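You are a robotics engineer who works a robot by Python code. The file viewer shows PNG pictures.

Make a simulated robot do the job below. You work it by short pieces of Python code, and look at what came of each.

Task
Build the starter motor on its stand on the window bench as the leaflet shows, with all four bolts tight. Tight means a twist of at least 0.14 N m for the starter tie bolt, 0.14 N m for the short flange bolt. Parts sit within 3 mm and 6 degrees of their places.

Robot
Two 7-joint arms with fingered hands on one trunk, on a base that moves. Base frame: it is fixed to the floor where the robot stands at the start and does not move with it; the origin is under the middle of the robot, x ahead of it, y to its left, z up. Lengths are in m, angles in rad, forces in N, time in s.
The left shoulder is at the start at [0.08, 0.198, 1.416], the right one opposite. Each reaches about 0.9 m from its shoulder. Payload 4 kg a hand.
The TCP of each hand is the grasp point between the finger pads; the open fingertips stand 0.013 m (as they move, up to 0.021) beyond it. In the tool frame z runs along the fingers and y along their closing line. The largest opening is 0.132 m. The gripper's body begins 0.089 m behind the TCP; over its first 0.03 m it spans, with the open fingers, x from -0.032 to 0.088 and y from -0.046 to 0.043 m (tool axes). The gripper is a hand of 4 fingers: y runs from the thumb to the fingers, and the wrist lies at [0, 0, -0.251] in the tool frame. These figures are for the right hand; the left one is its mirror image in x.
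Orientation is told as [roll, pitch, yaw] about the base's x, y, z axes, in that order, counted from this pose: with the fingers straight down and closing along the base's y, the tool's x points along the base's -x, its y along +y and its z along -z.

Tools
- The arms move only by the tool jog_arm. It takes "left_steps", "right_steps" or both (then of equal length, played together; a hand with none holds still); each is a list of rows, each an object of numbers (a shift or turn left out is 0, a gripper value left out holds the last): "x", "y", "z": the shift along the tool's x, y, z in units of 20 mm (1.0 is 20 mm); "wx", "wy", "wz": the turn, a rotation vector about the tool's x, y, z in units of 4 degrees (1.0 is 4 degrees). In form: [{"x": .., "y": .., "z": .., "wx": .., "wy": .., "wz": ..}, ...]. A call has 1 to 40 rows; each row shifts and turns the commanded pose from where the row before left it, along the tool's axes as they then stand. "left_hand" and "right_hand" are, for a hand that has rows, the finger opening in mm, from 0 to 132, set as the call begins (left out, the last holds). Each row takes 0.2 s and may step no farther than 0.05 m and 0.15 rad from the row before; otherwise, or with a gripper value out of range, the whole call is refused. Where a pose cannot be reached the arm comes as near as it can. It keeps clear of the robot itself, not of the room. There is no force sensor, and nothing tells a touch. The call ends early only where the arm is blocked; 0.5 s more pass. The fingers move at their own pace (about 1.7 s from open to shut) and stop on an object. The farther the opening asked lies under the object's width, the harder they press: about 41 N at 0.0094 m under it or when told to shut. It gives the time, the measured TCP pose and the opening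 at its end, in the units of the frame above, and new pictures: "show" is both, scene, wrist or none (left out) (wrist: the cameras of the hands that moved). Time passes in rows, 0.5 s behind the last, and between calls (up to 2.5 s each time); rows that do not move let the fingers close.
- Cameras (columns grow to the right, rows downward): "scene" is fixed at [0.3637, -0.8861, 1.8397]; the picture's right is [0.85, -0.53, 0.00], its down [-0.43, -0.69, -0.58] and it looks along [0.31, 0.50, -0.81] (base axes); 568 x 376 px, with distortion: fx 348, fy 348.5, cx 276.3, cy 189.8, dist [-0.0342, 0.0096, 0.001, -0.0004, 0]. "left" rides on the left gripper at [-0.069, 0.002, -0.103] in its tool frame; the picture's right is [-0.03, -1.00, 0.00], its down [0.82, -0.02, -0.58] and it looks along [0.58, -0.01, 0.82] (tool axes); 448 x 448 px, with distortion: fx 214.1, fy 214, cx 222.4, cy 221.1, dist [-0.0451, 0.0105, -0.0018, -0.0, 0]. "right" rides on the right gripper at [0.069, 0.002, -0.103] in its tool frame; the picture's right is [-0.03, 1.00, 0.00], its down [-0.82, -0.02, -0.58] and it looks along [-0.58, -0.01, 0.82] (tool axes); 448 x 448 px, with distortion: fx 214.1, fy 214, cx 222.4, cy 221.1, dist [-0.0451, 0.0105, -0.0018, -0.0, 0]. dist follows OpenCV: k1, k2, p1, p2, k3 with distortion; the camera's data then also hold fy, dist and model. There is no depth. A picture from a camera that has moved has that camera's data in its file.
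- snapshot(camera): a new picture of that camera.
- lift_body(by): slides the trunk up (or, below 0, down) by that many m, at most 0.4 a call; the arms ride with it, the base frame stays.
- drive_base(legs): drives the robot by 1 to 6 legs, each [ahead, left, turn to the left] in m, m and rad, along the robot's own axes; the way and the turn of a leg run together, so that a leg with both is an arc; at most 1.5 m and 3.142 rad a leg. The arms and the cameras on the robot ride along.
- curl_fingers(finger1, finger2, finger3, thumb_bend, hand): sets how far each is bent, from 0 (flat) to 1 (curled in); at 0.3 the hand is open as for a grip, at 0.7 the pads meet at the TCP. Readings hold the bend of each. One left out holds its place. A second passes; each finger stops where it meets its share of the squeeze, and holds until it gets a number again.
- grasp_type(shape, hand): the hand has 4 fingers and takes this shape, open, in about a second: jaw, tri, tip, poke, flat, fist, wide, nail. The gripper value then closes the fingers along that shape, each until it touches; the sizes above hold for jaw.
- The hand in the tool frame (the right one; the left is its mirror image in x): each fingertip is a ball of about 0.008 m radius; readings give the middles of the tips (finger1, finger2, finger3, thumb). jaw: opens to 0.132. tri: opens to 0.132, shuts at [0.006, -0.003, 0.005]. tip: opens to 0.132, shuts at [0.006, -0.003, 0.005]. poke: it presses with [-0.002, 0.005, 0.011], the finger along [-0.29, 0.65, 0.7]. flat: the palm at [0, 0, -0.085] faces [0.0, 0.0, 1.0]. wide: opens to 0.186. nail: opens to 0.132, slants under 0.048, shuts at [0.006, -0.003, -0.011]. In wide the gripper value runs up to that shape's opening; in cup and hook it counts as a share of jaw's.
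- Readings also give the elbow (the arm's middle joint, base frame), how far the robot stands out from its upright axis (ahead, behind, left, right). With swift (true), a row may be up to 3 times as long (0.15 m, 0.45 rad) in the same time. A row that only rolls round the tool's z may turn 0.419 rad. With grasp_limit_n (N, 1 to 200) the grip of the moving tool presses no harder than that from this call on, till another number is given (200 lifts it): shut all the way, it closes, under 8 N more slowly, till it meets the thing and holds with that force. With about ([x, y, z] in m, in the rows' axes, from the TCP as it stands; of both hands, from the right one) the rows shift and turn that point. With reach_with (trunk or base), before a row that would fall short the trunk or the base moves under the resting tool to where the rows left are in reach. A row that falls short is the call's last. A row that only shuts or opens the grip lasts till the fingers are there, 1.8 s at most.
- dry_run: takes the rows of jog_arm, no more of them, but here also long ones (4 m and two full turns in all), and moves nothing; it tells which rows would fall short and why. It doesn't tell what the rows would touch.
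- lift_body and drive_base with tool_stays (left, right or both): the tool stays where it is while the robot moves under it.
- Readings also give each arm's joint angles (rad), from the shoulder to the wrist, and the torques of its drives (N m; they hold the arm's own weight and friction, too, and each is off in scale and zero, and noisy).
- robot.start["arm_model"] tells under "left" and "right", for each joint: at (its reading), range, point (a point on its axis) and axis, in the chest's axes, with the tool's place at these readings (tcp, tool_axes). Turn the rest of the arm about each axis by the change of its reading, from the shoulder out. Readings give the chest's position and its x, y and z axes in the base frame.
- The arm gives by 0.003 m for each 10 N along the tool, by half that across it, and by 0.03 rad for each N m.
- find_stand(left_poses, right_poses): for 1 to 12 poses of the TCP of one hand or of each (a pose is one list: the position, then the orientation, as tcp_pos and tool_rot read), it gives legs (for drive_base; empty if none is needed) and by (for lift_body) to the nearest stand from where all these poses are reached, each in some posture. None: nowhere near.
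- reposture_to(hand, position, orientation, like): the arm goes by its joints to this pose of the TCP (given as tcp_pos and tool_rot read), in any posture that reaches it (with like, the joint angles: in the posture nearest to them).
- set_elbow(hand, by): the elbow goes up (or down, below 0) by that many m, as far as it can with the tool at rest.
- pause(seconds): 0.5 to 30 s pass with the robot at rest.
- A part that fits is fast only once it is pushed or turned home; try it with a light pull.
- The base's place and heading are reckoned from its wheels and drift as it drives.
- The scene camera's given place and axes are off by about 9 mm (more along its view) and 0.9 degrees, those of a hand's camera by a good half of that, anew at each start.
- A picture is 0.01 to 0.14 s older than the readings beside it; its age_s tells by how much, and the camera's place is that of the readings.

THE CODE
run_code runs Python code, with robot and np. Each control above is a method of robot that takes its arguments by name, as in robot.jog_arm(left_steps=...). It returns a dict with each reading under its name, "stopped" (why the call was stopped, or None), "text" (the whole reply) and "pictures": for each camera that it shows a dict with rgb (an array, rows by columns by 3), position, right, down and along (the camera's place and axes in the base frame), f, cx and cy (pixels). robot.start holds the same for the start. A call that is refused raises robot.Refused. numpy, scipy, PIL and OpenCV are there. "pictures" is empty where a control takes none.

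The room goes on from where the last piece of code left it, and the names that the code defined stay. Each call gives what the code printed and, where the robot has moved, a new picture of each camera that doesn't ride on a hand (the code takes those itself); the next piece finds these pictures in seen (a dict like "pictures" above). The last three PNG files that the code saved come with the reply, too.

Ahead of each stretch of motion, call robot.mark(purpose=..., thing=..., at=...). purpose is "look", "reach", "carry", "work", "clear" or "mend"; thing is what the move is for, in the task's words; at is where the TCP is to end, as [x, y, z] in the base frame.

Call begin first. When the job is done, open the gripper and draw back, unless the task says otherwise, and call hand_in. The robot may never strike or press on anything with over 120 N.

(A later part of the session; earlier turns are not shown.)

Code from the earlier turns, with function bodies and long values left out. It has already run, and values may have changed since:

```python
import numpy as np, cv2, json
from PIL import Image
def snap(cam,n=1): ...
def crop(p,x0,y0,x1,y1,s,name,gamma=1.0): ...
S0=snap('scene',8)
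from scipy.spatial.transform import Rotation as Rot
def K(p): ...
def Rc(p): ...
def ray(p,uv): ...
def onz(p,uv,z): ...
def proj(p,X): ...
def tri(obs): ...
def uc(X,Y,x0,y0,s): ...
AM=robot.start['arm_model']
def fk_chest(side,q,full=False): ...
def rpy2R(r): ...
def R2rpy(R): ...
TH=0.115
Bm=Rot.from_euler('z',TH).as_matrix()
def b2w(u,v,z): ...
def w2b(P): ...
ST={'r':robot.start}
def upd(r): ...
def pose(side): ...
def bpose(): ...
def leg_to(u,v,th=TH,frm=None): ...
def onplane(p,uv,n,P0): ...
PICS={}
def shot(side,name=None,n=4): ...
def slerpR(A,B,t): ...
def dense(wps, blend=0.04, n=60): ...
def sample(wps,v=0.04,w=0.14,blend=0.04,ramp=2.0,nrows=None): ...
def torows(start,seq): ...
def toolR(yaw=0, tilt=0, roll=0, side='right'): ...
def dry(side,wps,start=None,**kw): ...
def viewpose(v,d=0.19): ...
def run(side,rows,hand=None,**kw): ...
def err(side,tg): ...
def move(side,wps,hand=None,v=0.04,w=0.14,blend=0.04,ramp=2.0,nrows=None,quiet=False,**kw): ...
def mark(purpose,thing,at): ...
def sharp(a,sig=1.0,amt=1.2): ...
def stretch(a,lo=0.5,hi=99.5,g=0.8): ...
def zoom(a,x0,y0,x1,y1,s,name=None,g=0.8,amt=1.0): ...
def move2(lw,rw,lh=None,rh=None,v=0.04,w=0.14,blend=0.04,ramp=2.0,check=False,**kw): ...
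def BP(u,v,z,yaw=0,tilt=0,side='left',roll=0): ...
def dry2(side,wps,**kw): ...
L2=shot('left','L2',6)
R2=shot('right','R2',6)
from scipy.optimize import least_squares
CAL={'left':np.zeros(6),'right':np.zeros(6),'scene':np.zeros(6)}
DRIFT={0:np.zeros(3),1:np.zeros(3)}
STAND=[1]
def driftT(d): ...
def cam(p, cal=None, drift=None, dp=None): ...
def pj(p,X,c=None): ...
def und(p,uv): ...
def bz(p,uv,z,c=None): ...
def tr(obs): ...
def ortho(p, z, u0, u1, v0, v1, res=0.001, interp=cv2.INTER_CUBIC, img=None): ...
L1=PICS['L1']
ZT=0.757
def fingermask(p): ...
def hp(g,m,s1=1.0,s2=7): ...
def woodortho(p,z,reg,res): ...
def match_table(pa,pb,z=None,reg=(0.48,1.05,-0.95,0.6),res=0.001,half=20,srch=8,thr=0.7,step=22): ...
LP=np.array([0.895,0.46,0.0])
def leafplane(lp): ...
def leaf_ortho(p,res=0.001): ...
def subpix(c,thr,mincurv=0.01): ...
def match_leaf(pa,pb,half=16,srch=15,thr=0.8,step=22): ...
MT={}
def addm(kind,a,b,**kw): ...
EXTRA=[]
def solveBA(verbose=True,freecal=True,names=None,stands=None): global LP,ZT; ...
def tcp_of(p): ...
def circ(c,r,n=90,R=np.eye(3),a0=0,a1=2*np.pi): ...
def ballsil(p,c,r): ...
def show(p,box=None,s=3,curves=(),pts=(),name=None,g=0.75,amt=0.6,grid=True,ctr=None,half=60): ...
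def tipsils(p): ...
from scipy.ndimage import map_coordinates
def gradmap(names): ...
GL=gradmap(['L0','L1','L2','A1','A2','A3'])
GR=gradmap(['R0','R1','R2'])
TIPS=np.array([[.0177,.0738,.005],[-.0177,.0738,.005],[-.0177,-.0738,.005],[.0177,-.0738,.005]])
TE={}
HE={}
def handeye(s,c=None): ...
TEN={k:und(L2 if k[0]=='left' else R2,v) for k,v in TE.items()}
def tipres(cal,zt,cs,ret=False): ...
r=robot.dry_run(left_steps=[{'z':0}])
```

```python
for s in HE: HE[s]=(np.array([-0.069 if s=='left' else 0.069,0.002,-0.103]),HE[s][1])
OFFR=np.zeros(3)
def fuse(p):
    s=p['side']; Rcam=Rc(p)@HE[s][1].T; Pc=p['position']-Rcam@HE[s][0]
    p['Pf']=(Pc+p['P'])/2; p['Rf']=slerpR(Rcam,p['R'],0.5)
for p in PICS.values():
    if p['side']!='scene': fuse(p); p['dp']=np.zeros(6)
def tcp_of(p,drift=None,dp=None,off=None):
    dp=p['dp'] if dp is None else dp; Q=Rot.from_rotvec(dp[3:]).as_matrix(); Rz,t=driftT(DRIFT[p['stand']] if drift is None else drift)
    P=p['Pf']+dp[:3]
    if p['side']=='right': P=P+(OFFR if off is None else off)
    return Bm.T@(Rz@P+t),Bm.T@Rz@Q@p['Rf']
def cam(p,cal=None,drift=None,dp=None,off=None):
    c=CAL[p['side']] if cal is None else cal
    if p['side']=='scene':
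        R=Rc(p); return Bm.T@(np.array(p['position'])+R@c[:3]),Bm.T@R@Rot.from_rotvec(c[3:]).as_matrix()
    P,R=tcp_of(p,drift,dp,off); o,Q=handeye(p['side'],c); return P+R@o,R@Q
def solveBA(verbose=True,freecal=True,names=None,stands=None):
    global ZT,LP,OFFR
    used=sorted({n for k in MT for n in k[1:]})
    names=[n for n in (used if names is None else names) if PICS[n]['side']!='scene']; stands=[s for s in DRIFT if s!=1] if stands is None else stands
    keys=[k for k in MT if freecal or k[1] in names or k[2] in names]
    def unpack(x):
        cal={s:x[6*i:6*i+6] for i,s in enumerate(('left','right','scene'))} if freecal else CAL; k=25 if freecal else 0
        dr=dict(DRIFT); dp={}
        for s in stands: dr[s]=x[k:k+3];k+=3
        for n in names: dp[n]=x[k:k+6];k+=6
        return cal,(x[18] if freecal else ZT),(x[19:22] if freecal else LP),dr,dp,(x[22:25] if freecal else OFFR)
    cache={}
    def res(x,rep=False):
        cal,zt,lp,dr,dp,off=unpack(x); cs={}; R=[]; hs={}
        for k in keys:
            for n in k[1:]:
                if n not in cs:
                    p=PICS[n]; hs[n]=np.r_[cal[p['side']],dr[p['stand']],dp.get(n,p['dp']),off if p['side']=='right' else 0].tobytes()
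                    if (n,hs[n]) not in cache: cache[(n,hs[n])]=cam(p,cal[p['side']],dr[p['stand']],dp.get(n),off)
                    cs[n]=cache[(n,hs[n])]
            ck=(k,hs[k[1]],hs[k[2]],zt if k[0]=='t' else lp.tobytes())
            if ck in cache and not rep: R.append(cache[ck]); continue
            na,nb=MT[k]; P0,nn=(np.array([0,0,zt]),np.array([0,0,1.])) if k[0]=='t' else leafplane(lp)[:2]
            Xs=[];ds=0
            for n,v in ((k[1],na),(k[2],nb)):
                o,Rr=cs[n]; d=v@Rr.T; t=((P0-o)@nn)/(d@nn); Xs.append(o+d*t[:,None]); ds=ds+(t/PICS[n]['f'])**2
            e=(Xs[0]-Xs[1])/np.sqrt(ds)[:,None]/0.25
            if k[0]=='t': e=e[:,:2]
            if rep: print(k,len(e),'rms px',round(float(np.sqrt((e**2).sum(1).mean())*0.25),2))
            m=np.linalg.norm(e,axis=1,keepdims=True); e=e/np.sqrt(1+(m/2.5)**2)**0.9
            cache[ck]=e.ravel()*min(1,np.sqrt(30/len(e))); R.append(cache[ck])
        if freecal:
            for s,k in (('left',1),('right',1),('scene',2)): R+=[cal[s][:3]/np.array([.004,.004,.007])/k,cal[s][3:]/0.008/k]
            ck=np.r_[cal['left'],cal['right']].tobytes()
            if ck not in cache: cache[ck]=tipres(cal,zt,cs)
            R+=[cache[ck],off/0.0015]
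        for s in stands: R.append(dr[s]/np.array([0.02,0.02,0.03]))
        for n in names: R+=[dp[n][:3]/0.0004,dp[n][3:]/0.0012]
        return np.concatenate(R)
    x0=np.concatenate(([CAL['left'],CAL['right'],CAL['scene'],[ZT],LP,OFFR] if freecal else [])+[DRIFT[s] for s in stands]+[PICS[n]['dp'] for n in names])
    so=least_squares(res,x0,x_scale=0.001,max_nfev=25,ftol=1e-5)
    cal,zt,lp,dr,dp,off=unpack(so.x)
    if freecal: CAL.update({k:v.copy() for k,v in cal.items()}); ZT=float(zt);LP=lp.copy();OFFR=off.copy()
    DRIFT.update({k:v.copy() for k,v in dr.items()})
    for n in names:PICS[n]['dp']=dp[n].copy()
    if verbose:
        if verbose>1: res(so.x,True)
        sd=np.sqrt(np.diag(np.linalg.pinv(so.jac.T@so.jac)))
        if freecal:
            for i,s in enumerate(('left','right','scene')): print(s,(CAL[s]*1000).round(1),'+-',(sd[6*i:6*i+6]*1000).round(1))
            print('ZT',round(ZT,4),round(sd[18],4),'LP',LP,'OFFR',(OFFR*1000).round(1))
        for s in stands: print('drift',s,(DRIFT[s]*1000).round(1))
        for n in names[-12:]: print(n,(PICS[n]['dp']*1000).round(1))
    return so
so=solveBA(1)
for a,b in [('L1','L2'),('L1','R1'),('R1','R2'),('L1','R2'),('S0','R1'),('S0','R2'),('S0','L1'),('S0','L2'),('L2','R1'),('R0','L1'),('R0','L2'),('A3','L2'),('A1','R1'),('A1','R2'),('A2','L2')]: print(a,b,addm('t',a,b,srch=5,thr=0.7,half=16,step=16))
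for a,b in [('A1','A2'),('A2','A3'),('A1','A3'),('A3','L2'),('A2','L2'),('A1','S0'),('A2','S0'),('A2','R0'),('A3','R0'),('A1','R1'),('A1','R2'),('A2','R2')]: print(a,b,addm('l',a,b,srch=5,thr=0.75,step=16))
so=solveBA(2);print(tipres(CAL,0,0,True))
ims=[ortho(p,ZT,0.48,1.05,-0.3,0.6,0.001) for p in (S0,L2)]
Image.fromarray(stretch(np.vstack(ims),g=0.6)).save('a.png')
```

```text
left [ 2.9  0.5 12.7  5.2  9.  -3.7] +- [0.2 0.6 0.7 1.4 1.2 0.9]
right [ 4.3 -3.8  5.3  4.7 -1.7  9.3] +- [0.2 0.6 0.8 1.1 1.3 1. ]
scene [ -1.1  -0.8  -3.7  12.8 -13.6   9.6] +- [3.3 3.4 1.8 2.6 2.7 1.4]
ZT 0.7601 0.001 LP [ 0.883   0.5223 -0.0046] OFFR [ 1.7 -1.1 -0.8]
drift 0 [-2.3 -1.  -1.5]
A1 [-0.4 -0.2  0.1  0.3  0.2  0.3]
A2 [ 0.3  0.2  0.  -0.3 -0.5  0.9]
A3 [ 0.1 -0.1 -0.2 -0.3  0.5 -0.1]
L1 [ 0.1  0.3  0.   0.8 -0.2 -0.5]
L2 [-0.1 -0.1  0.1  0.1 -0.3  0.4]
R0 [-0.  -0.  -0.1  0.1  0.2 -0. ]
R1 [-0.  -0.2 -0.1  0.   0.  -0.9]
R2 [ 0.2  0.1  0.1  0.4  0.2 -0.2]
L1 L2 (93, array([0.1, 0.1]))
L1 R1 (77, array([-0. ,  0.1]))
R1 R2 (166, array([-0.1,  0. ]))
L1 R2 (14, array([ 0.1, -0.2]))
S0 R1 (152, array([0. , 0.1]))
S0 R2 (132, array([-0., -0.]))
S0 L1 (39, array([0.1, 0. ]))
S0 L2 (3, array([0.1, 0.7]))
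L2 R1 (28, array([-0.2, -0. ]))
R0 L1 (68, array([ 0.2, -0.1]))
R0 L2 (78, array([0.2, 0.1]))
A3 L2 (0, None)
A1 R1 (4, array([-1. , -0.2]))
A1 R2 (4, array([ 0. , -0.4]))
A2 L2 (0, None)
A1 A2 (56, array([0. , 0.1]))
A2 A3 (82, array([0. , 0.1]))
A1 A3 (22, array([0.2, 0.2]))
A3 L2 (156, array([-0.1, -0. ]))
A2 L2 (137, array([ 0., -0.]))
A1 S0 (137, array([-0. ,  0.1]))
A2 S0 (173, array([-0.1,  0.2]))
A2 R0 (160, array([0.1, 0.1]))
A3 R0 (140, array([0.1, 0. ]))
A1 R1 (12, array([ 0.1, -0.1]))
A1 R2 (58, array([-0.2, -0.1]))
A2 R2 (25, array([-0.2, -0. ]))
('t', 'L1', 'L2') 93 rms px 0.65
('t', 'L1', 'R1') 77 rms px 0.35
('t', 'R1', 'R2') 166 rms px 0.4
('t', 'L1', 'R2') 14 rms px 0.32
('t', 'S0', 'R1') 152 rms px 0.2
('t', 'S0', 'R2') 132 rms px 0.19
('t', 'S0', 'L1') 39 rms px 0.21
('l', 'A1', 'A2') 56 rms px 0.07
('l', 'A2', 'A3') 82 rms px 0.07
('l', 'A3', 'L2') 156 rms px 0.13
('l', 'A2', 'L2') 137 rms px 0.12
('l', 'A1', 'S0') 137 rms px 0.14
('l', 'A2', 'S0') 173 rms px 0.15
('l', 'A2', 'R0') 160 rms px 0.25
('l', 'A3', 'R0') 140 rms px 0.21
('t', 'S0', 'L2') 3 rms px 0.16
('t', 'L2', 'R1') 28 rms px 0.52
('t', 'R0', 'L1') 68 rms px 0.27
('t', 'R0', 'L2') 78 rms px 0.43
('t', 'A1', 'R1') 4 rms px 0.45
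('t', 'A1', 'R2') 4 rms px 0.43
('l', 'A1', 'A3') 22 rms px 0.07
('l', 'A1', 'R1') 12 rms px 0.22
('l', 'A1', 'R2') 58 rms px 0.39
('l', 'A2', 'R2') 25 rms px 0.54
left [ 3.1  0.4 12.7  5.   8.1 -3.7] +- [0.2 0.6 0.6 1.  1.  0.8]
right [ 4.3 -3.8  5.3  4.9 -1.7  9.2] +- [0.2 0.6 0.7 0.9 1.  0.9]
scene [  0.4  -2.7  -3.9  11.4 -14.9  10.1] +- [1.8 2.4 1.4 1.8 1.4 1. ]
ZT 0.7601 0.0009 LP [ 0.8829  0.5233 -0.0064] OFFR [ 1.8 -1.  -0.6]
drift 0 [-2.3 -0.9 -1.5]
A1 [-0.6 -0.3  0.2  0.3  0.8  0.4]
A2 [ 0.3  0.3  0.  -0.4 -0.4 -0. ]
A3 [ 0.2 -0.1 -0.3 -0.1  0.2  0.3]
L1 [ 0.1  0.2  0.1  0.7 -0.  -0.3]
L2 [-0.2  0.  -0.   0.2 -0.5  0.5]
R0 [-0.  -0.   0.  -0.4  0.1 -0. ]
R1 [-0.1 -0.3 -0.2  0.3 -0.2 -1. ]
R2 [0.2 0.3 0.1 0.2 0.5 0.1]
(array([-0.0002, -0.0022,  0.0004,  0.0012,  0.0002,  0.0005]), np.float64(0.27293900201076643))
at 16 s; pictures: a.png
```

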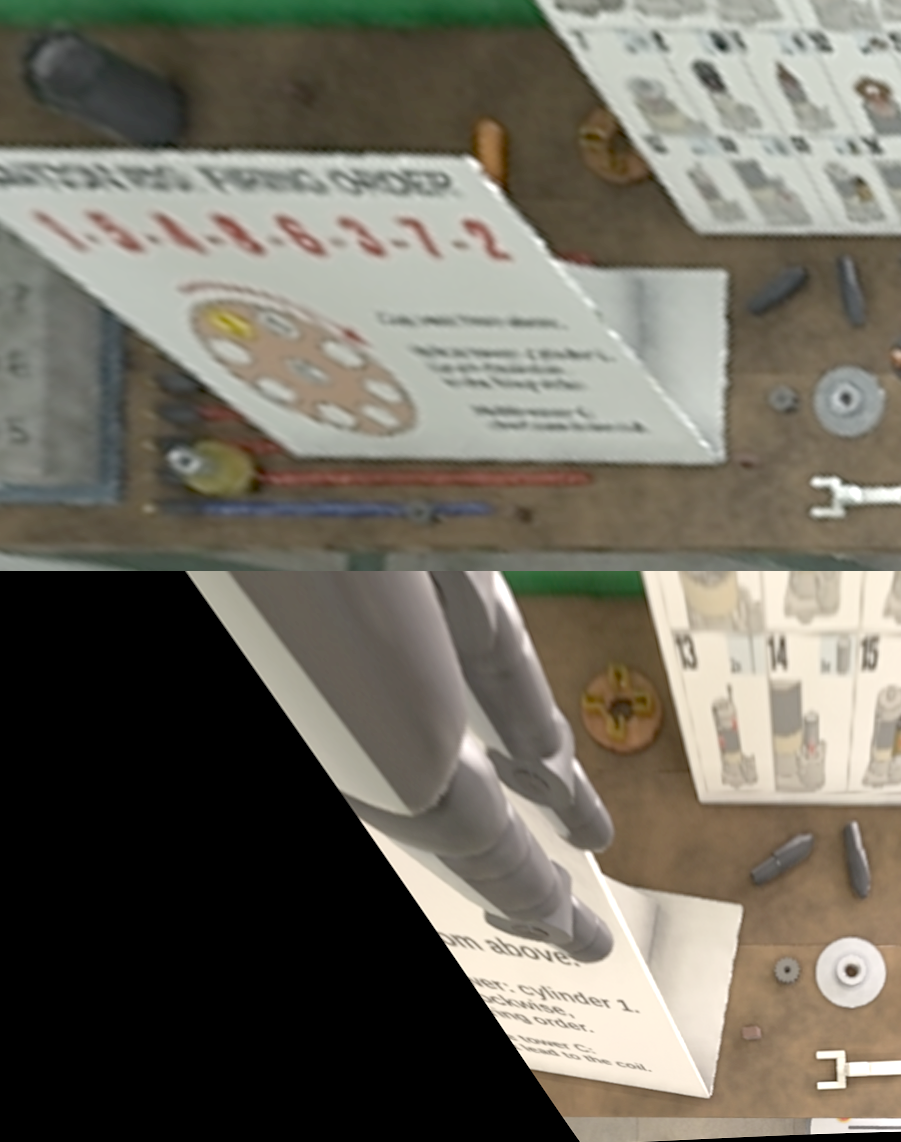

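```python
# ---- room-frame poses, clearance check ----
TB={'left':np.zeros(3),'right':np.zeros(3)}
for s in TB: TB[s]=np.mean([p['Pf']-p['P'] for p in PICS.values() if p['side']==s],0)
print(TB)
def shot(side,name=None,n=5):
    p=snap(side,n); P,R=pose(side); r=ST['r']
    p.update(P=P,R=R,side=side,base=bpose(),q=np.array(r[side+'_joint angles']),tips=np.array(r[side+'_fingertips']),stand=STAND[0],dp=np.zeros(6),shape=r[side+'_shape'],grip=r[side+'_grip_width'],t=r['t'])
    name=name or f'{side[0]}{len(PICS)}'; PICS[name]=p; p['name']=name; fuse(p); LAST[side]=p
    return p
LAST={}
def here(side):
    # tool pose in bench axes of the room frame
    p=LAST.get(side)
    if p is None or p['t']!=ST['r']['t']:
        p=snap(side,1); P,R=pose(side); p.update(P=P,R=R,side=side,stand=STAND[0],dp=np.zeros(6),t=ST['r']['t']); fuse(p); LAST[side]=p
    return tcp_of(p)
def TR(yaw=0,tilt=0,side='left',roll=0): return Bm.T@toolR(np.radians(yaw),np.radians(tilt),np.radians(roll),side)
def W(u,v,z,yaw=0,tilt=0,side='left',roll=0): return (np.array([u,v,z],float),TR(yaw,tilt,side,roll))
def chest():
    r=ST['r']; Rz,t=driftT(DRIFT[STAND[0]]); return Bm.T@(Rz@np.array(r['chest position'])+t),Bm.T@Rz@Rot.from_euler('z',bpose()[2]).as_matrix()
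def d_box(X,c,R,h):
    q=np.abs((X-c)@R)-h; return np.linalg.norm(np.maximum(q,0),axis=1)+np.minimum(q.max(1),0)
def d_cyl(X,u,v,r,top):
    a=np.hypot(X[:,0]-u,X[:,1]-v)-r; b=X[:,2]-top; return np.hypot(np.maximum(a,0),np.maximum(b,0))+np.minimum(np.maximum(a,b),0)
def cardbox(u,v,yaw=0,w=0.424,L=0.30):
    Z=Rot.from_euler('z',yaw).as_matrix(); R=Z@Rot.from_euler('y',np.radians(30)).as_matrix()
    return ('box',np.array([u,v,0.76])+R@np.array([0,w/2,L/2]),R,np.array([0.002,w/2,L/2]))
OBS={'leaflet':cardbox(0.811,-0.522),'card':cardbox(0.523,-0.11,-np.radians(9.4)),'wall':('box',np.array([1.13,0,1.]),np.eye(3),np.array([.1,2,2])),
 'motor':('cyl',0.645,-0.475,0.055,0.865),'boss':('cyl',0.645,-0.545,0.04,0.865),'solenoid':('cyl',0.665,-0.355,0.028,0.86),'carrier':('cyl',0.95,-0.575,0.03,0.91),'armature':('cyl',0.945,-0.665,0.03,0.92),
 'tiebolts':('cyl',0.965,-0.83,0.04,0.92),'plunger':('cyl',0.81,-0.625,0.015,0.805),'cap':('cyl',0.745,-0.73,0.042,0.805),'ring':('cyl',0.595,-0.748,0.042,0.795),'yoke':('cyl',0.94,0.46,0.042,0.85),'pinion':('cyl',0.57,0.335,0.025,0.83),
 'rig':('box',np.array([0.7,0.68,0.79]),np.eye(3),np.array([.16,.18,.05])),'bench':('box',np.array([0.765,0,0.74]),np.eye(3),np.array([.265,.9,.02]))}
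def handspheres(side,w):
    m=-1 if side=='left' else 1; S=[]
    for sx in (-1,1):
        for sy in (-1,1):
            tip=np.array([sx*.018,sy*(w/2+.008),.005]); kn=np.array([sx*.018,sy*(0.04+w*0.25),-.04]); b=np.array([sx*.018,sy*.033,-.09])
            S+=[np.r_[tip+(kn-tip)*t,.008+.004*t] for t in (0,.25,.5,.75)]+[np.r_[kn+(b-kn)*t,.014] for t in (0,.33,.66,1)]
    S+=[np.r_[0,y,z,.037] for z in (-.12,-.15,-.18) for y in (-.012,.012)]+[np.r_[m*.072,y,-.11,.022] for y in (-.015,.015)]+[np.r_[m*.06,0,-.15,.025],np.r_[0,0,-.22,.055],np.r_[0,0,-.27,.06]]
    return np.array(S)
def ikstep(side,q,P,R,it=8):
    rg=np.array(AM[side]['range'])
    for _ in range(it):
        p,r,pts,ax=fk_chest(side,q,True); e=np.r_[P-p,0.25*Rot.from_matrix(R@r.T).as_rotvec()]
        if np.linalg.norm(e)<3e-4: break
        J=np.r_[np.cross(ax,p-pts).T,0.25*ax.T]; free=np.ones(7,bool)
        for k in range(2):
            Jf=J*free; dq=Jf.T@np.linalg.solve(Jf@Jf.T+1e-5*np.eye(6),e); dq*=min(1,0.3/np.abs(dq).max())
            bad=((q+dq)<rg[:,0])|((q+dq)>rg[:,1])
            if not bad.any(): break
            free&=~bad
        q=np.clip(q+dq,rg[:,0],rg[:,1])
    return q,np.linalg.norm(e)
def clearance(side,seq,w=None,skip=(),ch=None,q=None,lim=0.03):
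    w=ST['r'][side+'_grip_width'] if w is None else w; H=handspheres(side,w); C,CR=ch or chest(); q=np.array(ST['r'][side+'_joint angles']) if q is None else q; best={}; worst=0
    for i,(P,R) in enumerate(seq):
        q,e=ikstep(side,q,CR.T@(P-C),CR.T@R); worst=max(worst,e); pts=fk_chest(side,q,True)[2]@CR.T+C
        A=np.array([np.r_[pts[a]+(pts[b]-pts[a])*t,.06] for a,b in ((2,3),(3,4),(4,5)) for t in np.linspace(0,1,5)])
        for tag,S in (('hand',np.c_[H[:,:3]@R.T+P,H[:,3]]),('arm',A)):
            for n,o in OBS.items():
                if n in skip and tag=='hand': continue
                d=((d_box(S[:,:3],*o[1:]) if o[0]=='box' else d_cyl(S[:,:3],*o[1:]))-S[:,3]).min()
                if d<best.get((tag,n),(lim,))[0]: best[(tag,n)]=(round(float(d),3),i)
    return best,q,worst
def plan(side,wps,hand=None,skip=(),dry=True,start=None,ch=None,q=None,**kw):
    st=start or here(side); seq=sample([st]+list(wps),**kw); rows=torows(st,seq)
    fine=sample([st]+list(wps),v=0.01,w=0.08,blend=kw.get('blend',0.04),ramp=0)
    b,q,e=clearance(side,fine,None if hand is None else max(hand/1000,0),skip,ch,q)
    t=''
    if dry and start is None:
        rr=rows if len(rows)<=40 else torows(st,seq[1::2])
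        t=robot.dry_run(**{side+'_steps':rr[:40]})['text'].split('\n')[0]
    print(side,len(rows),'rows;',t,'| close:',b,'of',len(fine),'| ik',round(e,4),q.round(2))
    return q
def werr(side,tg):
    P,R=here(side); return ((P-tg[0])*1000).round(1),np.degrees(Rot.from_matrix(R@tg[1].T).as_rotvec()).round(2)
def go(side,wps,hand=None,v=0.04,w=0.14,blend=0.04,ramp=2.0,nrows=None,quiet=False,pre=0,post=0,start=None,**kw):
    st=start or here(side); seq=sample([st]+list(wps),v=v,w=w,blend=blend,ramp=ramp,nrows=nrows)
    r=run(side,[{'z':0.}]*pre+torows(st,seq)+[{'z':0.}]*post,hand,**kw)
    if not quiet:
        e=werr(side,wps[-1]); print(side,len(seq),'rows; at',here(side)[0],'err mm',e[0],'deg',e[1],'grip',r[side+'_grip_width'],'q',r[side+'_joint angles'],'t',r['t'])
    return r
def go2(lw,rw,lh=None,rh=None,v=0.04,w=0.14,blend=0.04,ramp=2.0,**kw):
    sl,sr=here('left'),here('right'); k=dict(v=v,w=w,blend=blend,ramp=ramp)
    n=max(len(sample([sl]+lw,**k)),len(sample([sr]+rw,**k)))
    a=torows(sl,sample([sl]+lw,nrows=n,**k)); b=torows(sr,sample([sr]+rw,nrows=n,**k))
    for i in range(0,n,40):
        k=dict(left_steps=a[i:i+40],right_steps=b[i:i+40])
        if i==0:
            if lh is not None:k['left_hand']=float(lh)
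            if rh is not None:k['right_hand']=float(rh)
        r=upd(robot.jog_arm(**k,**kw))
        if r['stopped']: break
    for s,wp in (('left',lw),('right',rw)):
        e=werr(s,wp[-1]); print(s,n,'rows; at',here(s)[0],'err mm',e[0],'deg',e[1],'grip',r[s+'_grip_width'],'q',r[s+'_joint angles'])
    return r
def mk(purpose,thing,at):
    Rz,t=driftT(DRIFT[STAND[0]]); P=Rz.T@(Bm@np.array(at)-t); robot.mark(purpose=purpose,thing=thing,at=[round(float(x),4) for x in P])
def drive_to(pts,**kw):
    # pts: room-frame (u,v[,heading offset])
    Rz,t=driftT(DRIFT[STAND[0]]); legs=[]; frm=bpose()
    for p in pts:
        X=Rz.T@(b2w(p[0],p[1],0)-t); th=TH+(p[2] if len(p)>2 else 0)-DRIFT[STAND[0]][2]; b=w2b(X)
        legs.append(leg_to(b[0],b[1],th,frm)); frm=np.array([X[0],X[1],th])
    r=upd(robot.drive_base(legs=legs,**kw)); n=max(DRIFT)+1; DRIFT[n]=DRIFT[STAND[0]].copy(); STAND[0]=n
    print('stand',n,'chest',chest()[0],'heading',bpose()[2]); return r
print(here('left'),chest())
P,R=here('left'); C,CR=chest(); d=np.array([0.24,-0.28,C[2]])-C
for f in (0,0.1,0.2,0.4,1):
    print(f,clearance('left',[(P+f*d,R)],ch=(C+f*d,CR))[0],clearance('right',[(here('right')[0]+f*d,here('right')[1])],ch=(C+f*d,CR))[0])
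```

```text
{'left': array([ 0.0006, -0.0009,  0.    ]), 'right': array([-0.0007, -0.0006,  0.0004])}
(array([ 0.6112, -0.2122,  0.9707]), array([[ 1.    ,  0.0028,  0.0052],
       [ 0.0028, -1.    , -0.0016],
       [ 0.0052,  0.0016, -1.    ]])) (array([ 0.2953, -0.4239,  1.4175]), array([[ 1.   ,  0.006,  0.   ],
       [-0.006,  1.   ,  0.   ],
       [ 0.   ,  0.   ,  1.   ]]))
0 {('hand', 'card'): (0.004, 0)} {}
0.1 {('hand', 'card'): (0.005, 0)} {}
0.2 {('hand', 'card'): (0.012, 0)} {}
0.4 {('hand', 'card'): (0.025, 0)} {}
1 {} {}
at 16 s; pictures: none, as the robot has not moved
```

```python
mk('reach','drive pinion',[0.556,-0.07,0.97])
r=drive_to([(0.24,-0.28)])
L3=shot('left','L3');R3=shot('right','R3')
print(here('left')[0],here('right')[0])
show(L3,name='a.png');show(R3,name='b.png');
```

```text
stand 2 chest [ 0.2415 -0.2867  1.4164] heading 0.114
[ 0.5554 -0.0703  0.9708] [ 0.6307 -0.7292  0.9882]
a.png L3 box (0, 0, 448, 448) s 3
b.png R3 box (0, 0, 448, 448) s 3
at 17 s; pictures: scene, a.png, b.png
```

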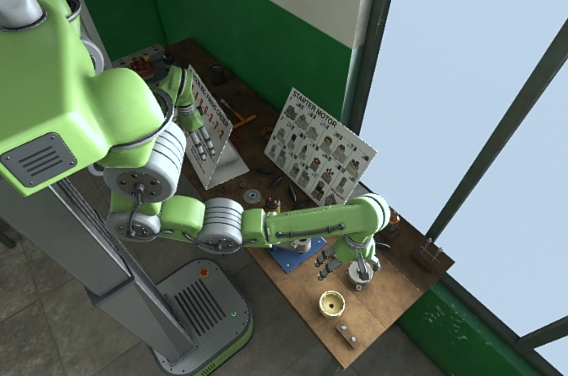

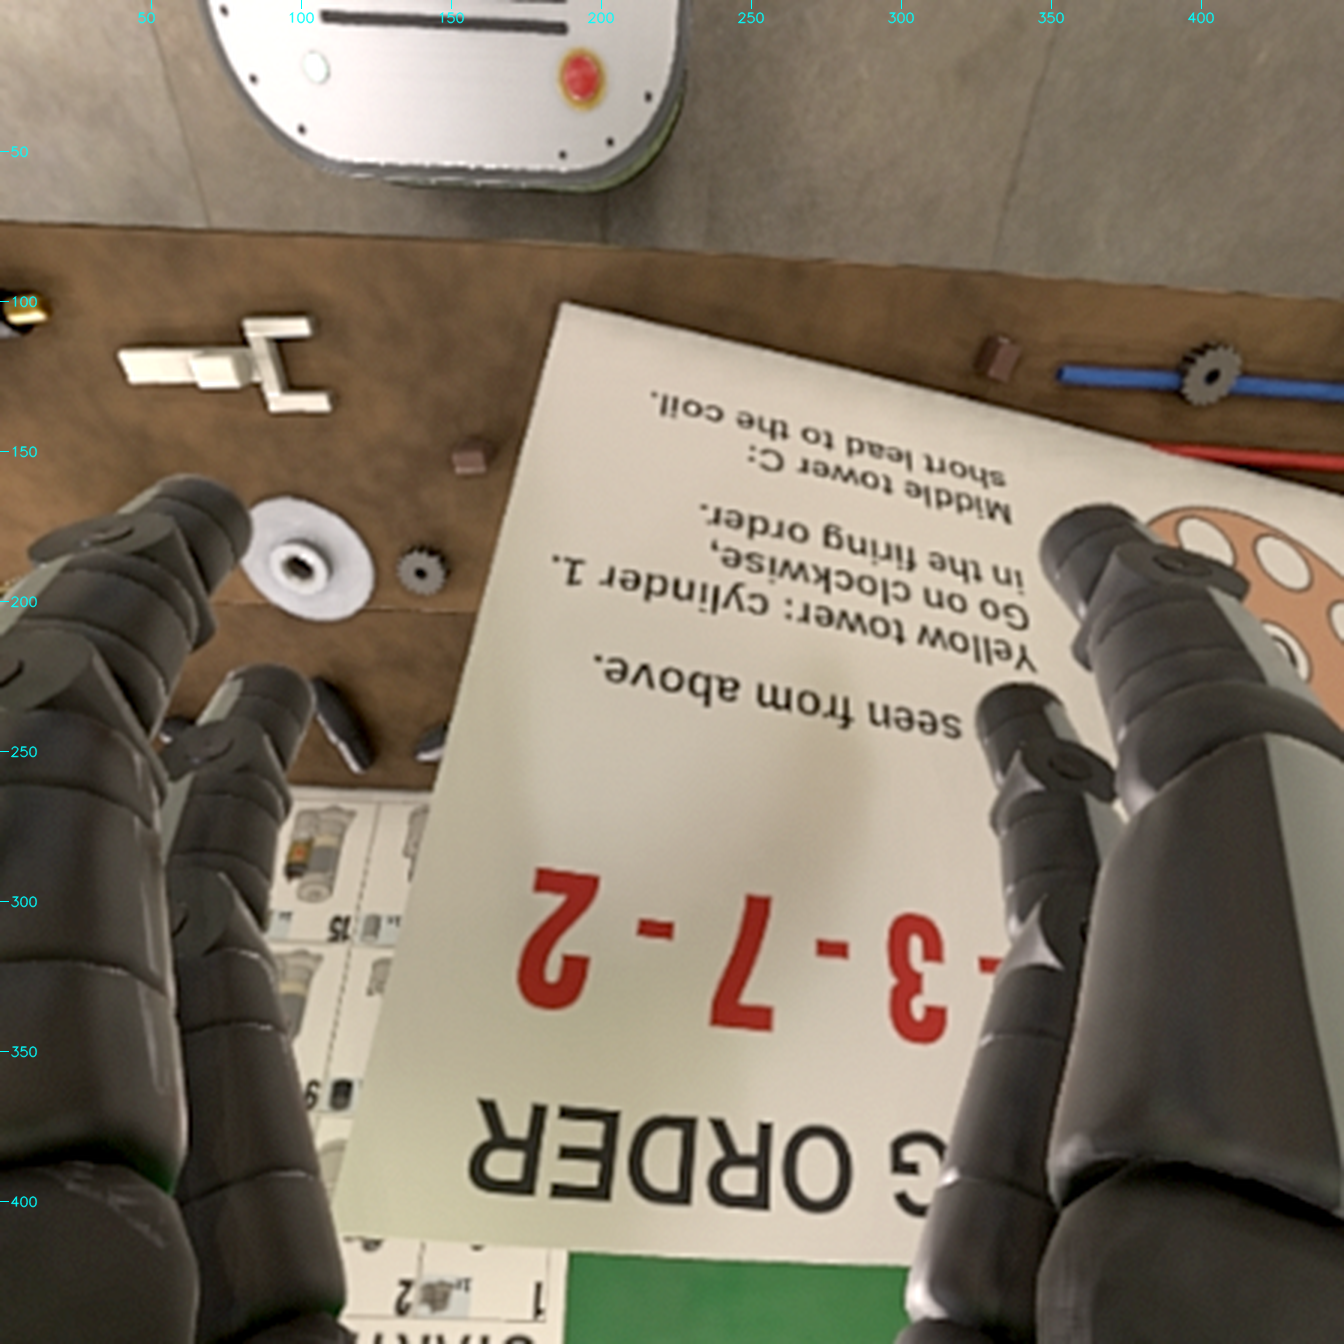

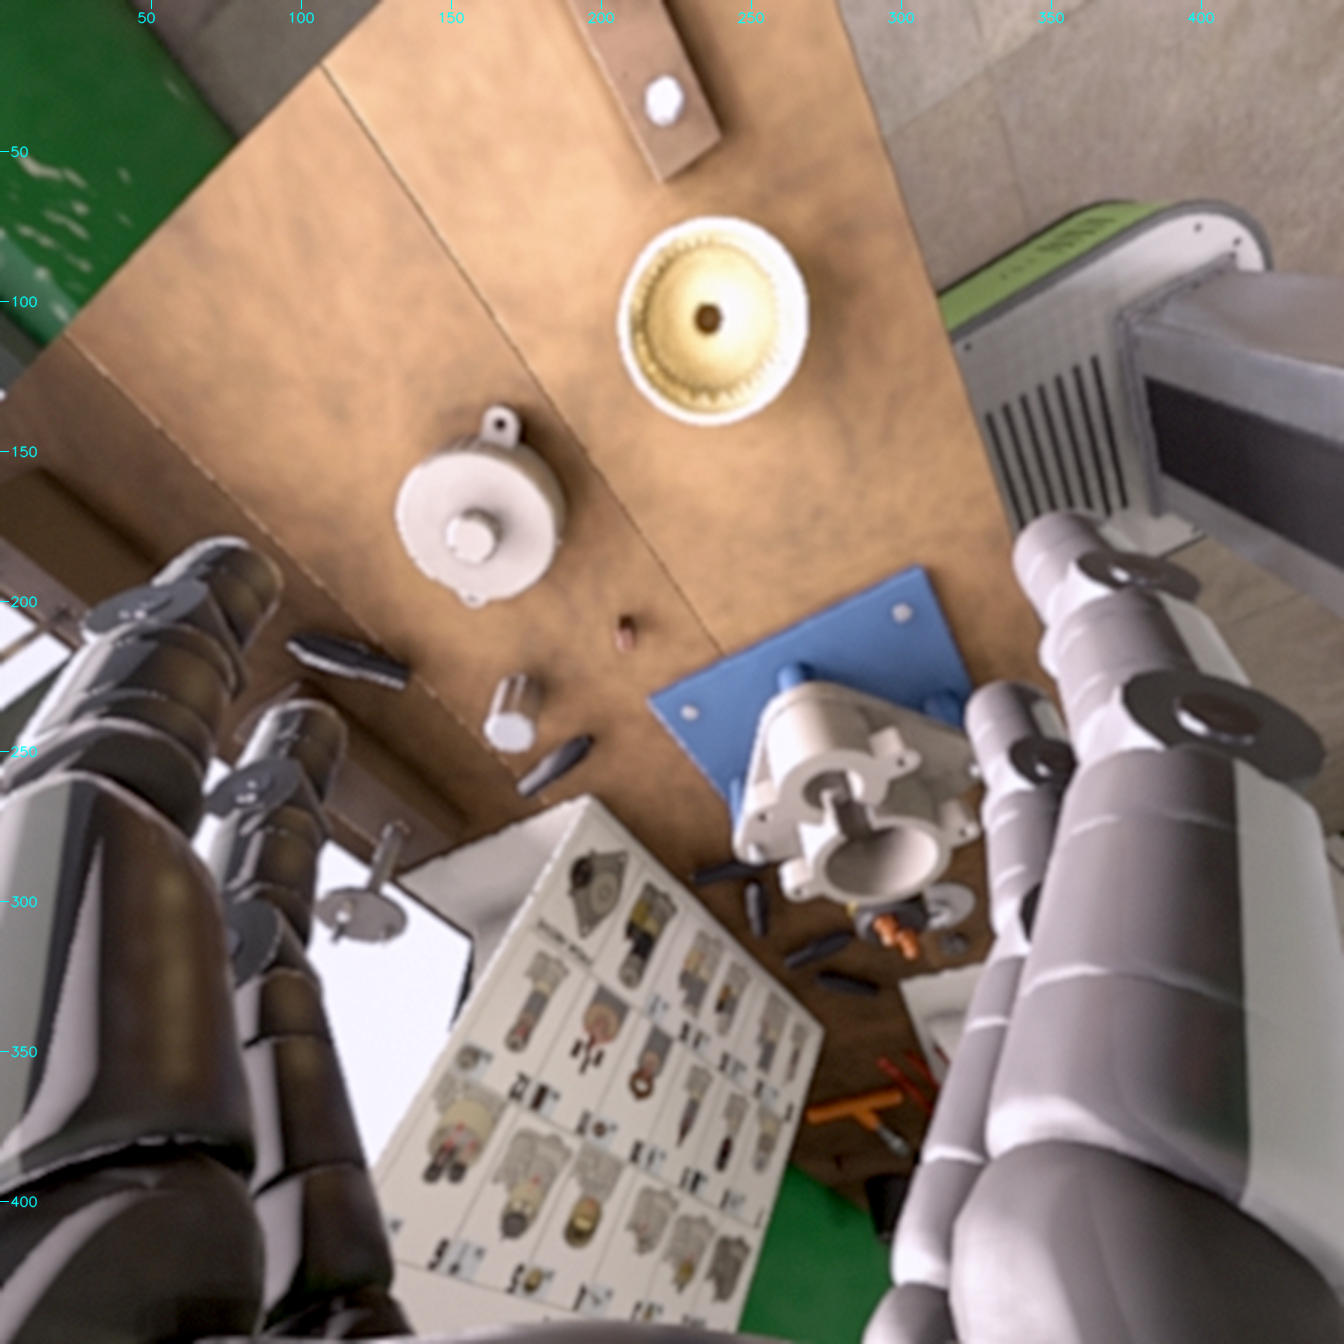

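```python
def footprint(p):
    g=np.mgrid[10:440:20,10:440:20].reshape(2,-1).T.astype(float)*np.array(p['rgb'].shape[1::-1])/448
    m=fingermask(p); g=g[m[g[:,1].astype(int),g[:,0].astype(int)]>0]; o,R=cam(p); d=und(p,g)@R.T; k=d[:,2]<-0.35*np.linalg.norm(d,axis=1)
    X=o+d[k]*((ZT-o[2])/d[k,2])[:,None]; return X[(X[:,0]>0.5)&(X[:,0]<1.03)&(X[:,1]>-0.9)&(X[:,1]<0.9)]
def overlap(p,q):
    X=footprint(p)
    if len(X)==0: return 0,None
    o,R=cam(q); uv=pj(q,X); H,W_=q['rgb'].shape[:2]; c=(X-o)@R
    k=(uv[:,0]>0)&(uv[:,0]<W_-1)&(uv[:,1]>0)&(uv[:,1]<H-1)&(c[:,2]>0)&(np.hypot(c[:,0],c[:,1])<1.5*c[:,2])
    k[k]=fingermask(q)[uv[k,1].astype(int),uv[k,0].astype(int)]>0
    if k.sum()<4: return 0,None
    Y=X[k]; dd=np.linalg.norm(Y-o,axis=1)/q['f']*214
    return float((1/(0.25+dd)).sum()),(max(0.48,Y[:,0].min()-.05),min(1.05,Y[:,0].max()+.05),Y[:,1].min()-.05,Y[:,1].max()+.05)
def link(n,k=4,srch=5,refs=None):
    p=PICS[n]; used={x for kk in MT for x in kk[1:]}
    c=sorted([(overlap(p,q),m) for m,q in PICS.items() if m!=n and m in (refs or used) and not q.get('nomatch')],key=lambda t:-t[0][0])[:k]
    out=[]
    for (s,reg),m in c:
        if s>0:
            MT.pop(('t',n,m),None); a=addm('t',n,m,srch=srch,thr=0.7,half=16,step=16,reg=reg); out.append((m,a[0],None if a[1] is None else a[1].tolist()))
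    return out
def reloc(names,srch=22,k=4):
    st=PICS[names[0]]['stand']; refs={x for kk in MT for x in kk[1:]}-set(names)
    for n in names: print(n,link(n,k,srch,refs))
    solveBA(0,False,names,[st])
    for n in names: print(n,link(n,k,5,refs))
    solveBA(1,False,names,[st])
reloc(['L3','R3'])
print('orig corner',bz(L1,uc(179,250,0,0,2),ZT),'now',bz(L3,uc(563,302,0,0,3),ZT),bz(L3,uc(1340,492,0,0,3),ZT))
for uv in [(330,1235),(905,1268)]:
    o,R=cam(L3); d=R@und(L3,uc(*uv,0,0,3))[0]; print(o+d*(1.02-o[2])/d[2])
print('brush1',bz(L3,uc(997,358,0,0,3),ZT+.005),'planet2',bz(L3,uc(1212,376,0,0,3),ZT+.01),'brush2',bz(L3,uc(470,458,0,0,3),ZT+.005),'planet1',bz(L3,uc(421,573,0,0,3),ZT+.01))
print('wrench',bz(R3,uc(810,1115,0,0,3),ZT+.01),bz(R3,uc(900,1097,0,0,3),ZT+.01),bz(R3,uc(905,1148,0,0,3),ZT+.01))
```

```text
L3 [('L2', 38, [0.2, -0.1]), ('S0', 0, None), ('R0', 26, [0.2, -0.3]), ('L1', 30, [0.2, -0.2])]
R3 [('R1', 169, [-1.0, 0.0]), ('R2', 166, [-1.3, 0.2]), ('S0', 169, [-1.2, 0.2]), ('L1', 34, [-0.6, 0.1])]
L3 [('L2', 46, [0.0, 0.1]), ('S0', 0, None), ('R0', 33, [-0.0, -0.1]), ('L1', 33, [0.0, -0.2])]
R3 [('R2', 164, [-0.1, 0.1]), ('R1', 167, [0.0, -0.0]), ('S0', 161, [-0.0, 0.0]), ('L1', 27, [0.2, 0.1])]
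drift 2 [-0.4  0.3 -0.8]
L3 [ 0.1 -0.2  0.2 -0.8 -1.  -0.1]
R3 [-0.1  0.2 -0.7 -1.   0.9  0.5]
orig corner [ 0.5838 -0.1207  0.7601] now [ 0.524  -0.1108  0.7601] [0.5867 0.2767 0.7601]
[ 0.7009 -0.1438  1.02  ]
[0.7294 0.0077 1.02  ]
brush1 [0.5355 0.0763 0.7651] planet2 [0.5361 0.1722 0.7701] brush2 [ 0.5897 -0.1563  0.7651] planet1 [ 0.6481 -0.1875  0.7701]
wrench [0.9176 0.0963 0.7701] [0.8031 0.1083 0.7701] [0.857  0.2866 0.7701]
at 17 s; pictures: none, as the robot has not moved
```

```python
wp=[W(0.525,-0.012,0.86),W(0.535,-0.012,0.835)]
plan('left',wp,blend=0.02)
plan('left',wp+[W(0.599,-0.012,0.835)],skip=('card',),blend=0.02)
```

```text
left 6 rows; every row is in reach | close: {('hand', 'card'): (0.003, 15)} of 16 | ik 0.0002 [ 0.35 -0.61  0.5   1.73  2.49  1.98  0.58]
left 8 rows; every row is in reach | close: {} of 22 | ik 0.0002 [ 0.27 -0.42  0.5   1.57  2.47  2.02  0.63]
at 17 s; pictures: scene
```

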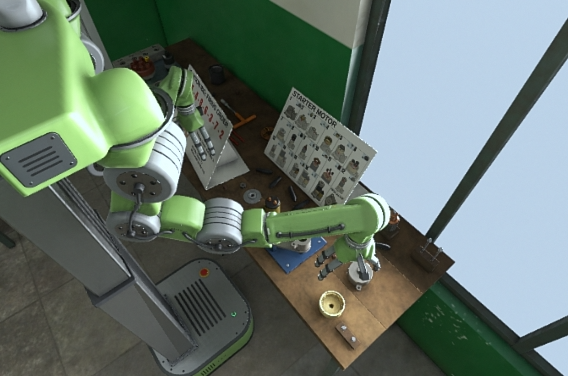

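```python
mk('mend','ignition card',[0.599,-0.012,0.835])
st=here('left')
seq=sample([st,W(0.522,-0.012,0.86),W(0.532,-0.012,0.835)],blend=0.02)
seq+=sample([seq[-1],W(0.599,-0.012,0.835)],v=0.008,ramp=1)
r=run('left',torows(st,seq)); print(werr('left',seq[-1]))
L4=shot('left','L4'); show(L4,name='a.png',curves=[np.array([[0.586,-0.122,0.76],[0.586,0.3,0.76]])+0*np.zeros((1,3)) ,np.linspace([0.586,-0.122,0.76],[0.586,0.3,0.76],30)][1:]);
```

```text
STOPPED: stopped in row 3 (left hand): the arm was blocked (arm near the robot's body); the commanded pose is now the measured one
(array([-48.6, -46.6, 124. ]), array([-0.1 ,  0.01,  0.73]))
a.png L4 box (0, 0, 448, 448) s 3
at 19 s; pictures: scene, a.png
```

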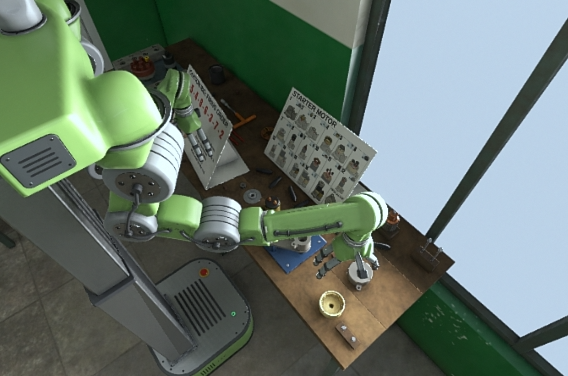

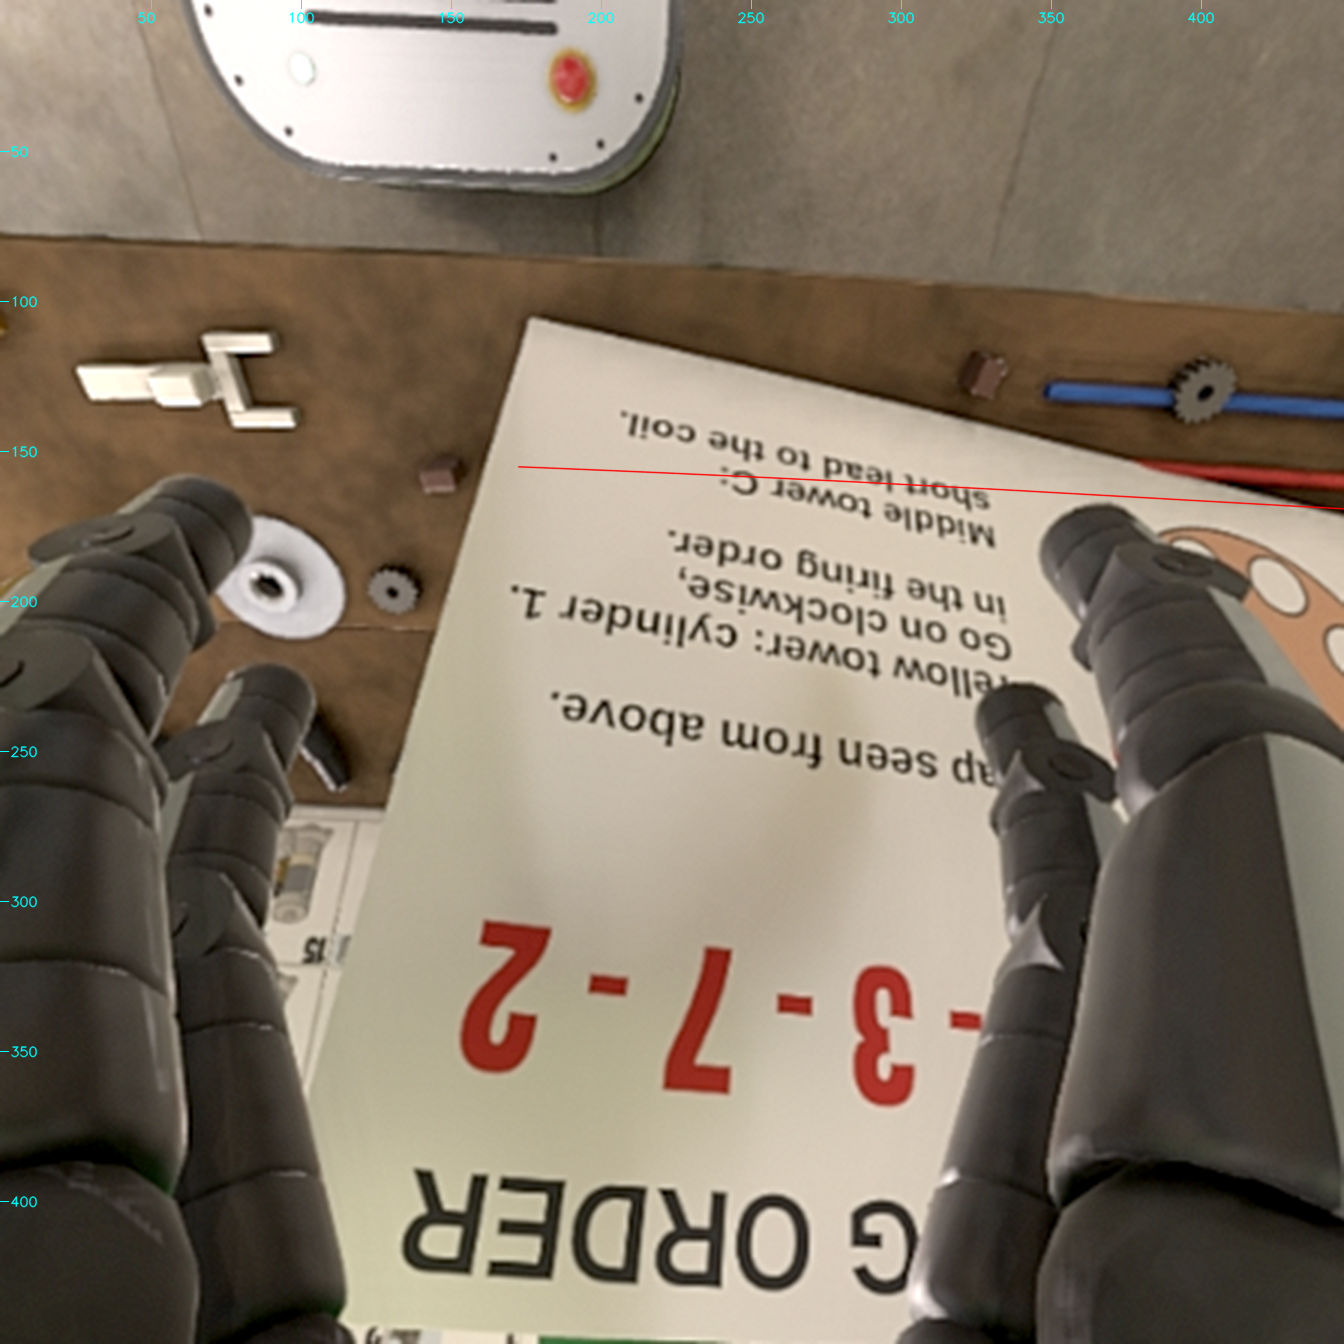

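```python
print(ST['r']['left_joint angles'],here('left')[0])
def dryrows(side,rows):
    t=robot.dry_run(**{side+'_steps':rows[:40]})['text'].split('\n')[0]; return t
st=here('left')
for u in (0.545,0.53,0.515):
    seq=sample([st,W(u+0.008,-0.055,0.90),W(u,-0.02,0.86)],blend=0.03)
    seq+=sample([seq[-1],W(0.6135,-0.012,0.86)],v=0.008,ramp=1)
    print(u,dryrows('left',torows(st,seq)),clearance('left',seq[:5])[:2])
```

```text
[0.105, -0.75, 0.85, 1.876, 2.082, 2.597, 0.417] [ 0.5504 -0.0586  0.959 ]
0.545 every row is in reach ({('hand', 'card'): (0.006, 4)}, array([ 0.2611, -0.5783,  0.4793,  1.8324,  2.3933,  2.1532,  0.5564]))
0.53 every row is in reach ({('hand', 'card'): (0.018, 4)}, array([ 0.2791, -0.6196,  0.4689,  1.8739,  2.4028,  2.1372,  0.5479]))
0.515 every row is in reach ({}, array([ 0.2996, -0.66  ,  0.4566,  1.9144,  2.4139,  2.1183,  0.5385]))
at 19 s; pictures: scene
```

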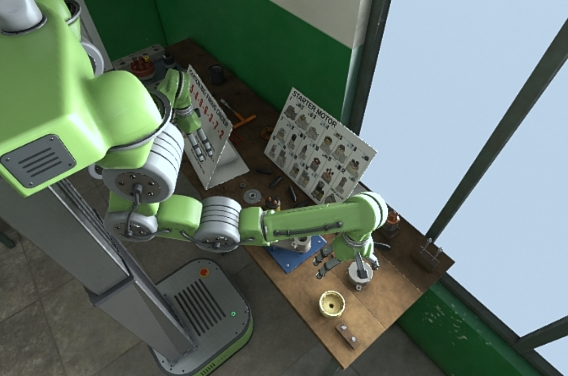

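```python
st=here('left')
seq=sample([st,W(0.556,-0.058,0.895),W(0.546,-0.025,0.86)],blend=0.03,v=0.03)
seq+=sample([seq[-1],W(0.6135,-0.012,0.86)],v=0.008,ramp=1)
print(dryrows('left',torows(st,seq)))
mk('mend','ignition card',seq[-1][0])
r=run('left',torows(st,seq)); print(werr('left',seq[-1]),r['left_joint angles'])
L4=shot('left','L4'); show(L4,name='a.png',curves=[np.linspace([0.586,-0.122,0.76],[0.586,0.3,0.76],30)]);
```

```text
every row is in reach
(array([ 0.4,  0.4, -0.9]), array([-0.12,  0.23,  0.1 ])) [0.232, -0.384, 0.534, 1.592, 2.386, 2.171, 0.579]
a.png L4 box (0, 0, 448, 448) s 3
at 22 s; pictures: scene, a.png
```

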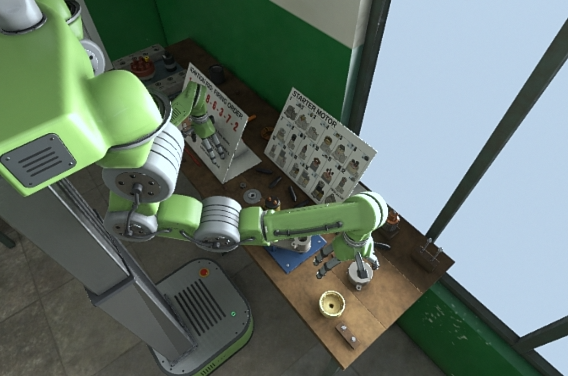

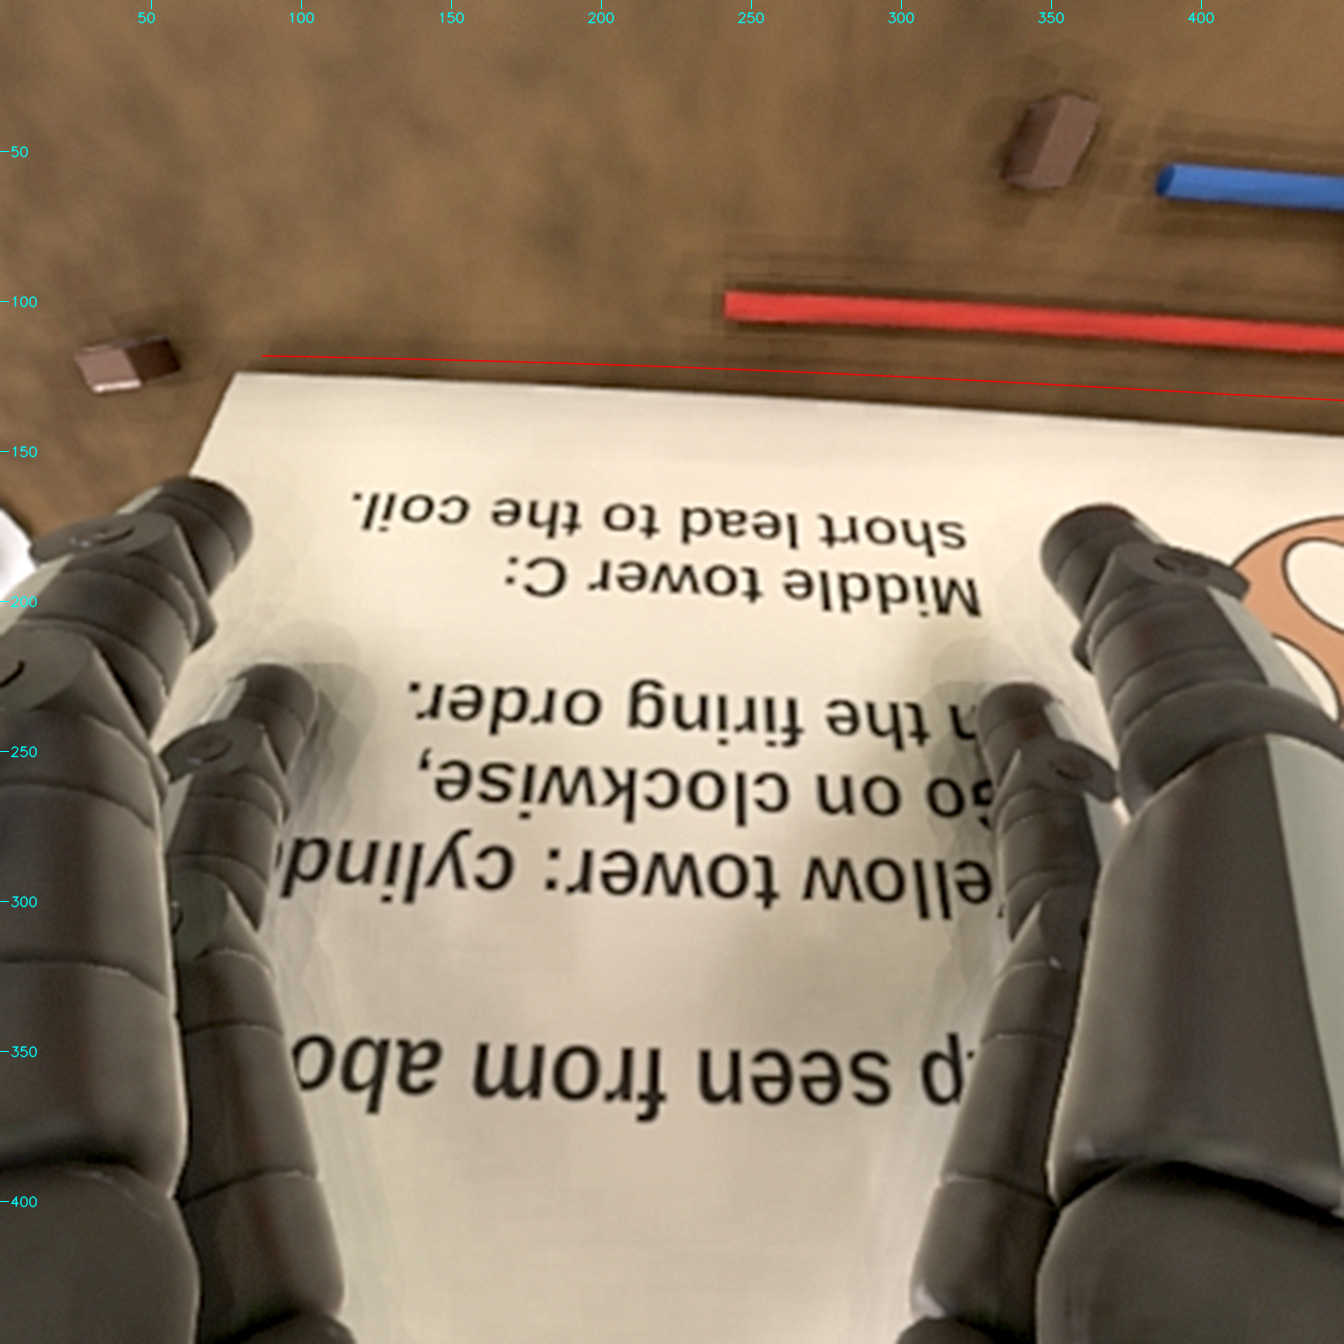

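```python
OBS['card']=cardbox(0.590,-0.126,-0.008,L=0.307)
PICS['L4']['nomatch']=False
wp=[W(0.575,0.0,0.885),W(0.555,0.30,0.925,30)]
plan('left',wp,blend=0.05)
```

```text
left 11 rows; every row is in reach | close: {('hand', 'card'): (0.011, 0)} of 35 | ik 0.0002 [1.01 0.07 0.59 1.16 2.29 2.31 0.23]
at 22 s; pictures: scene
```

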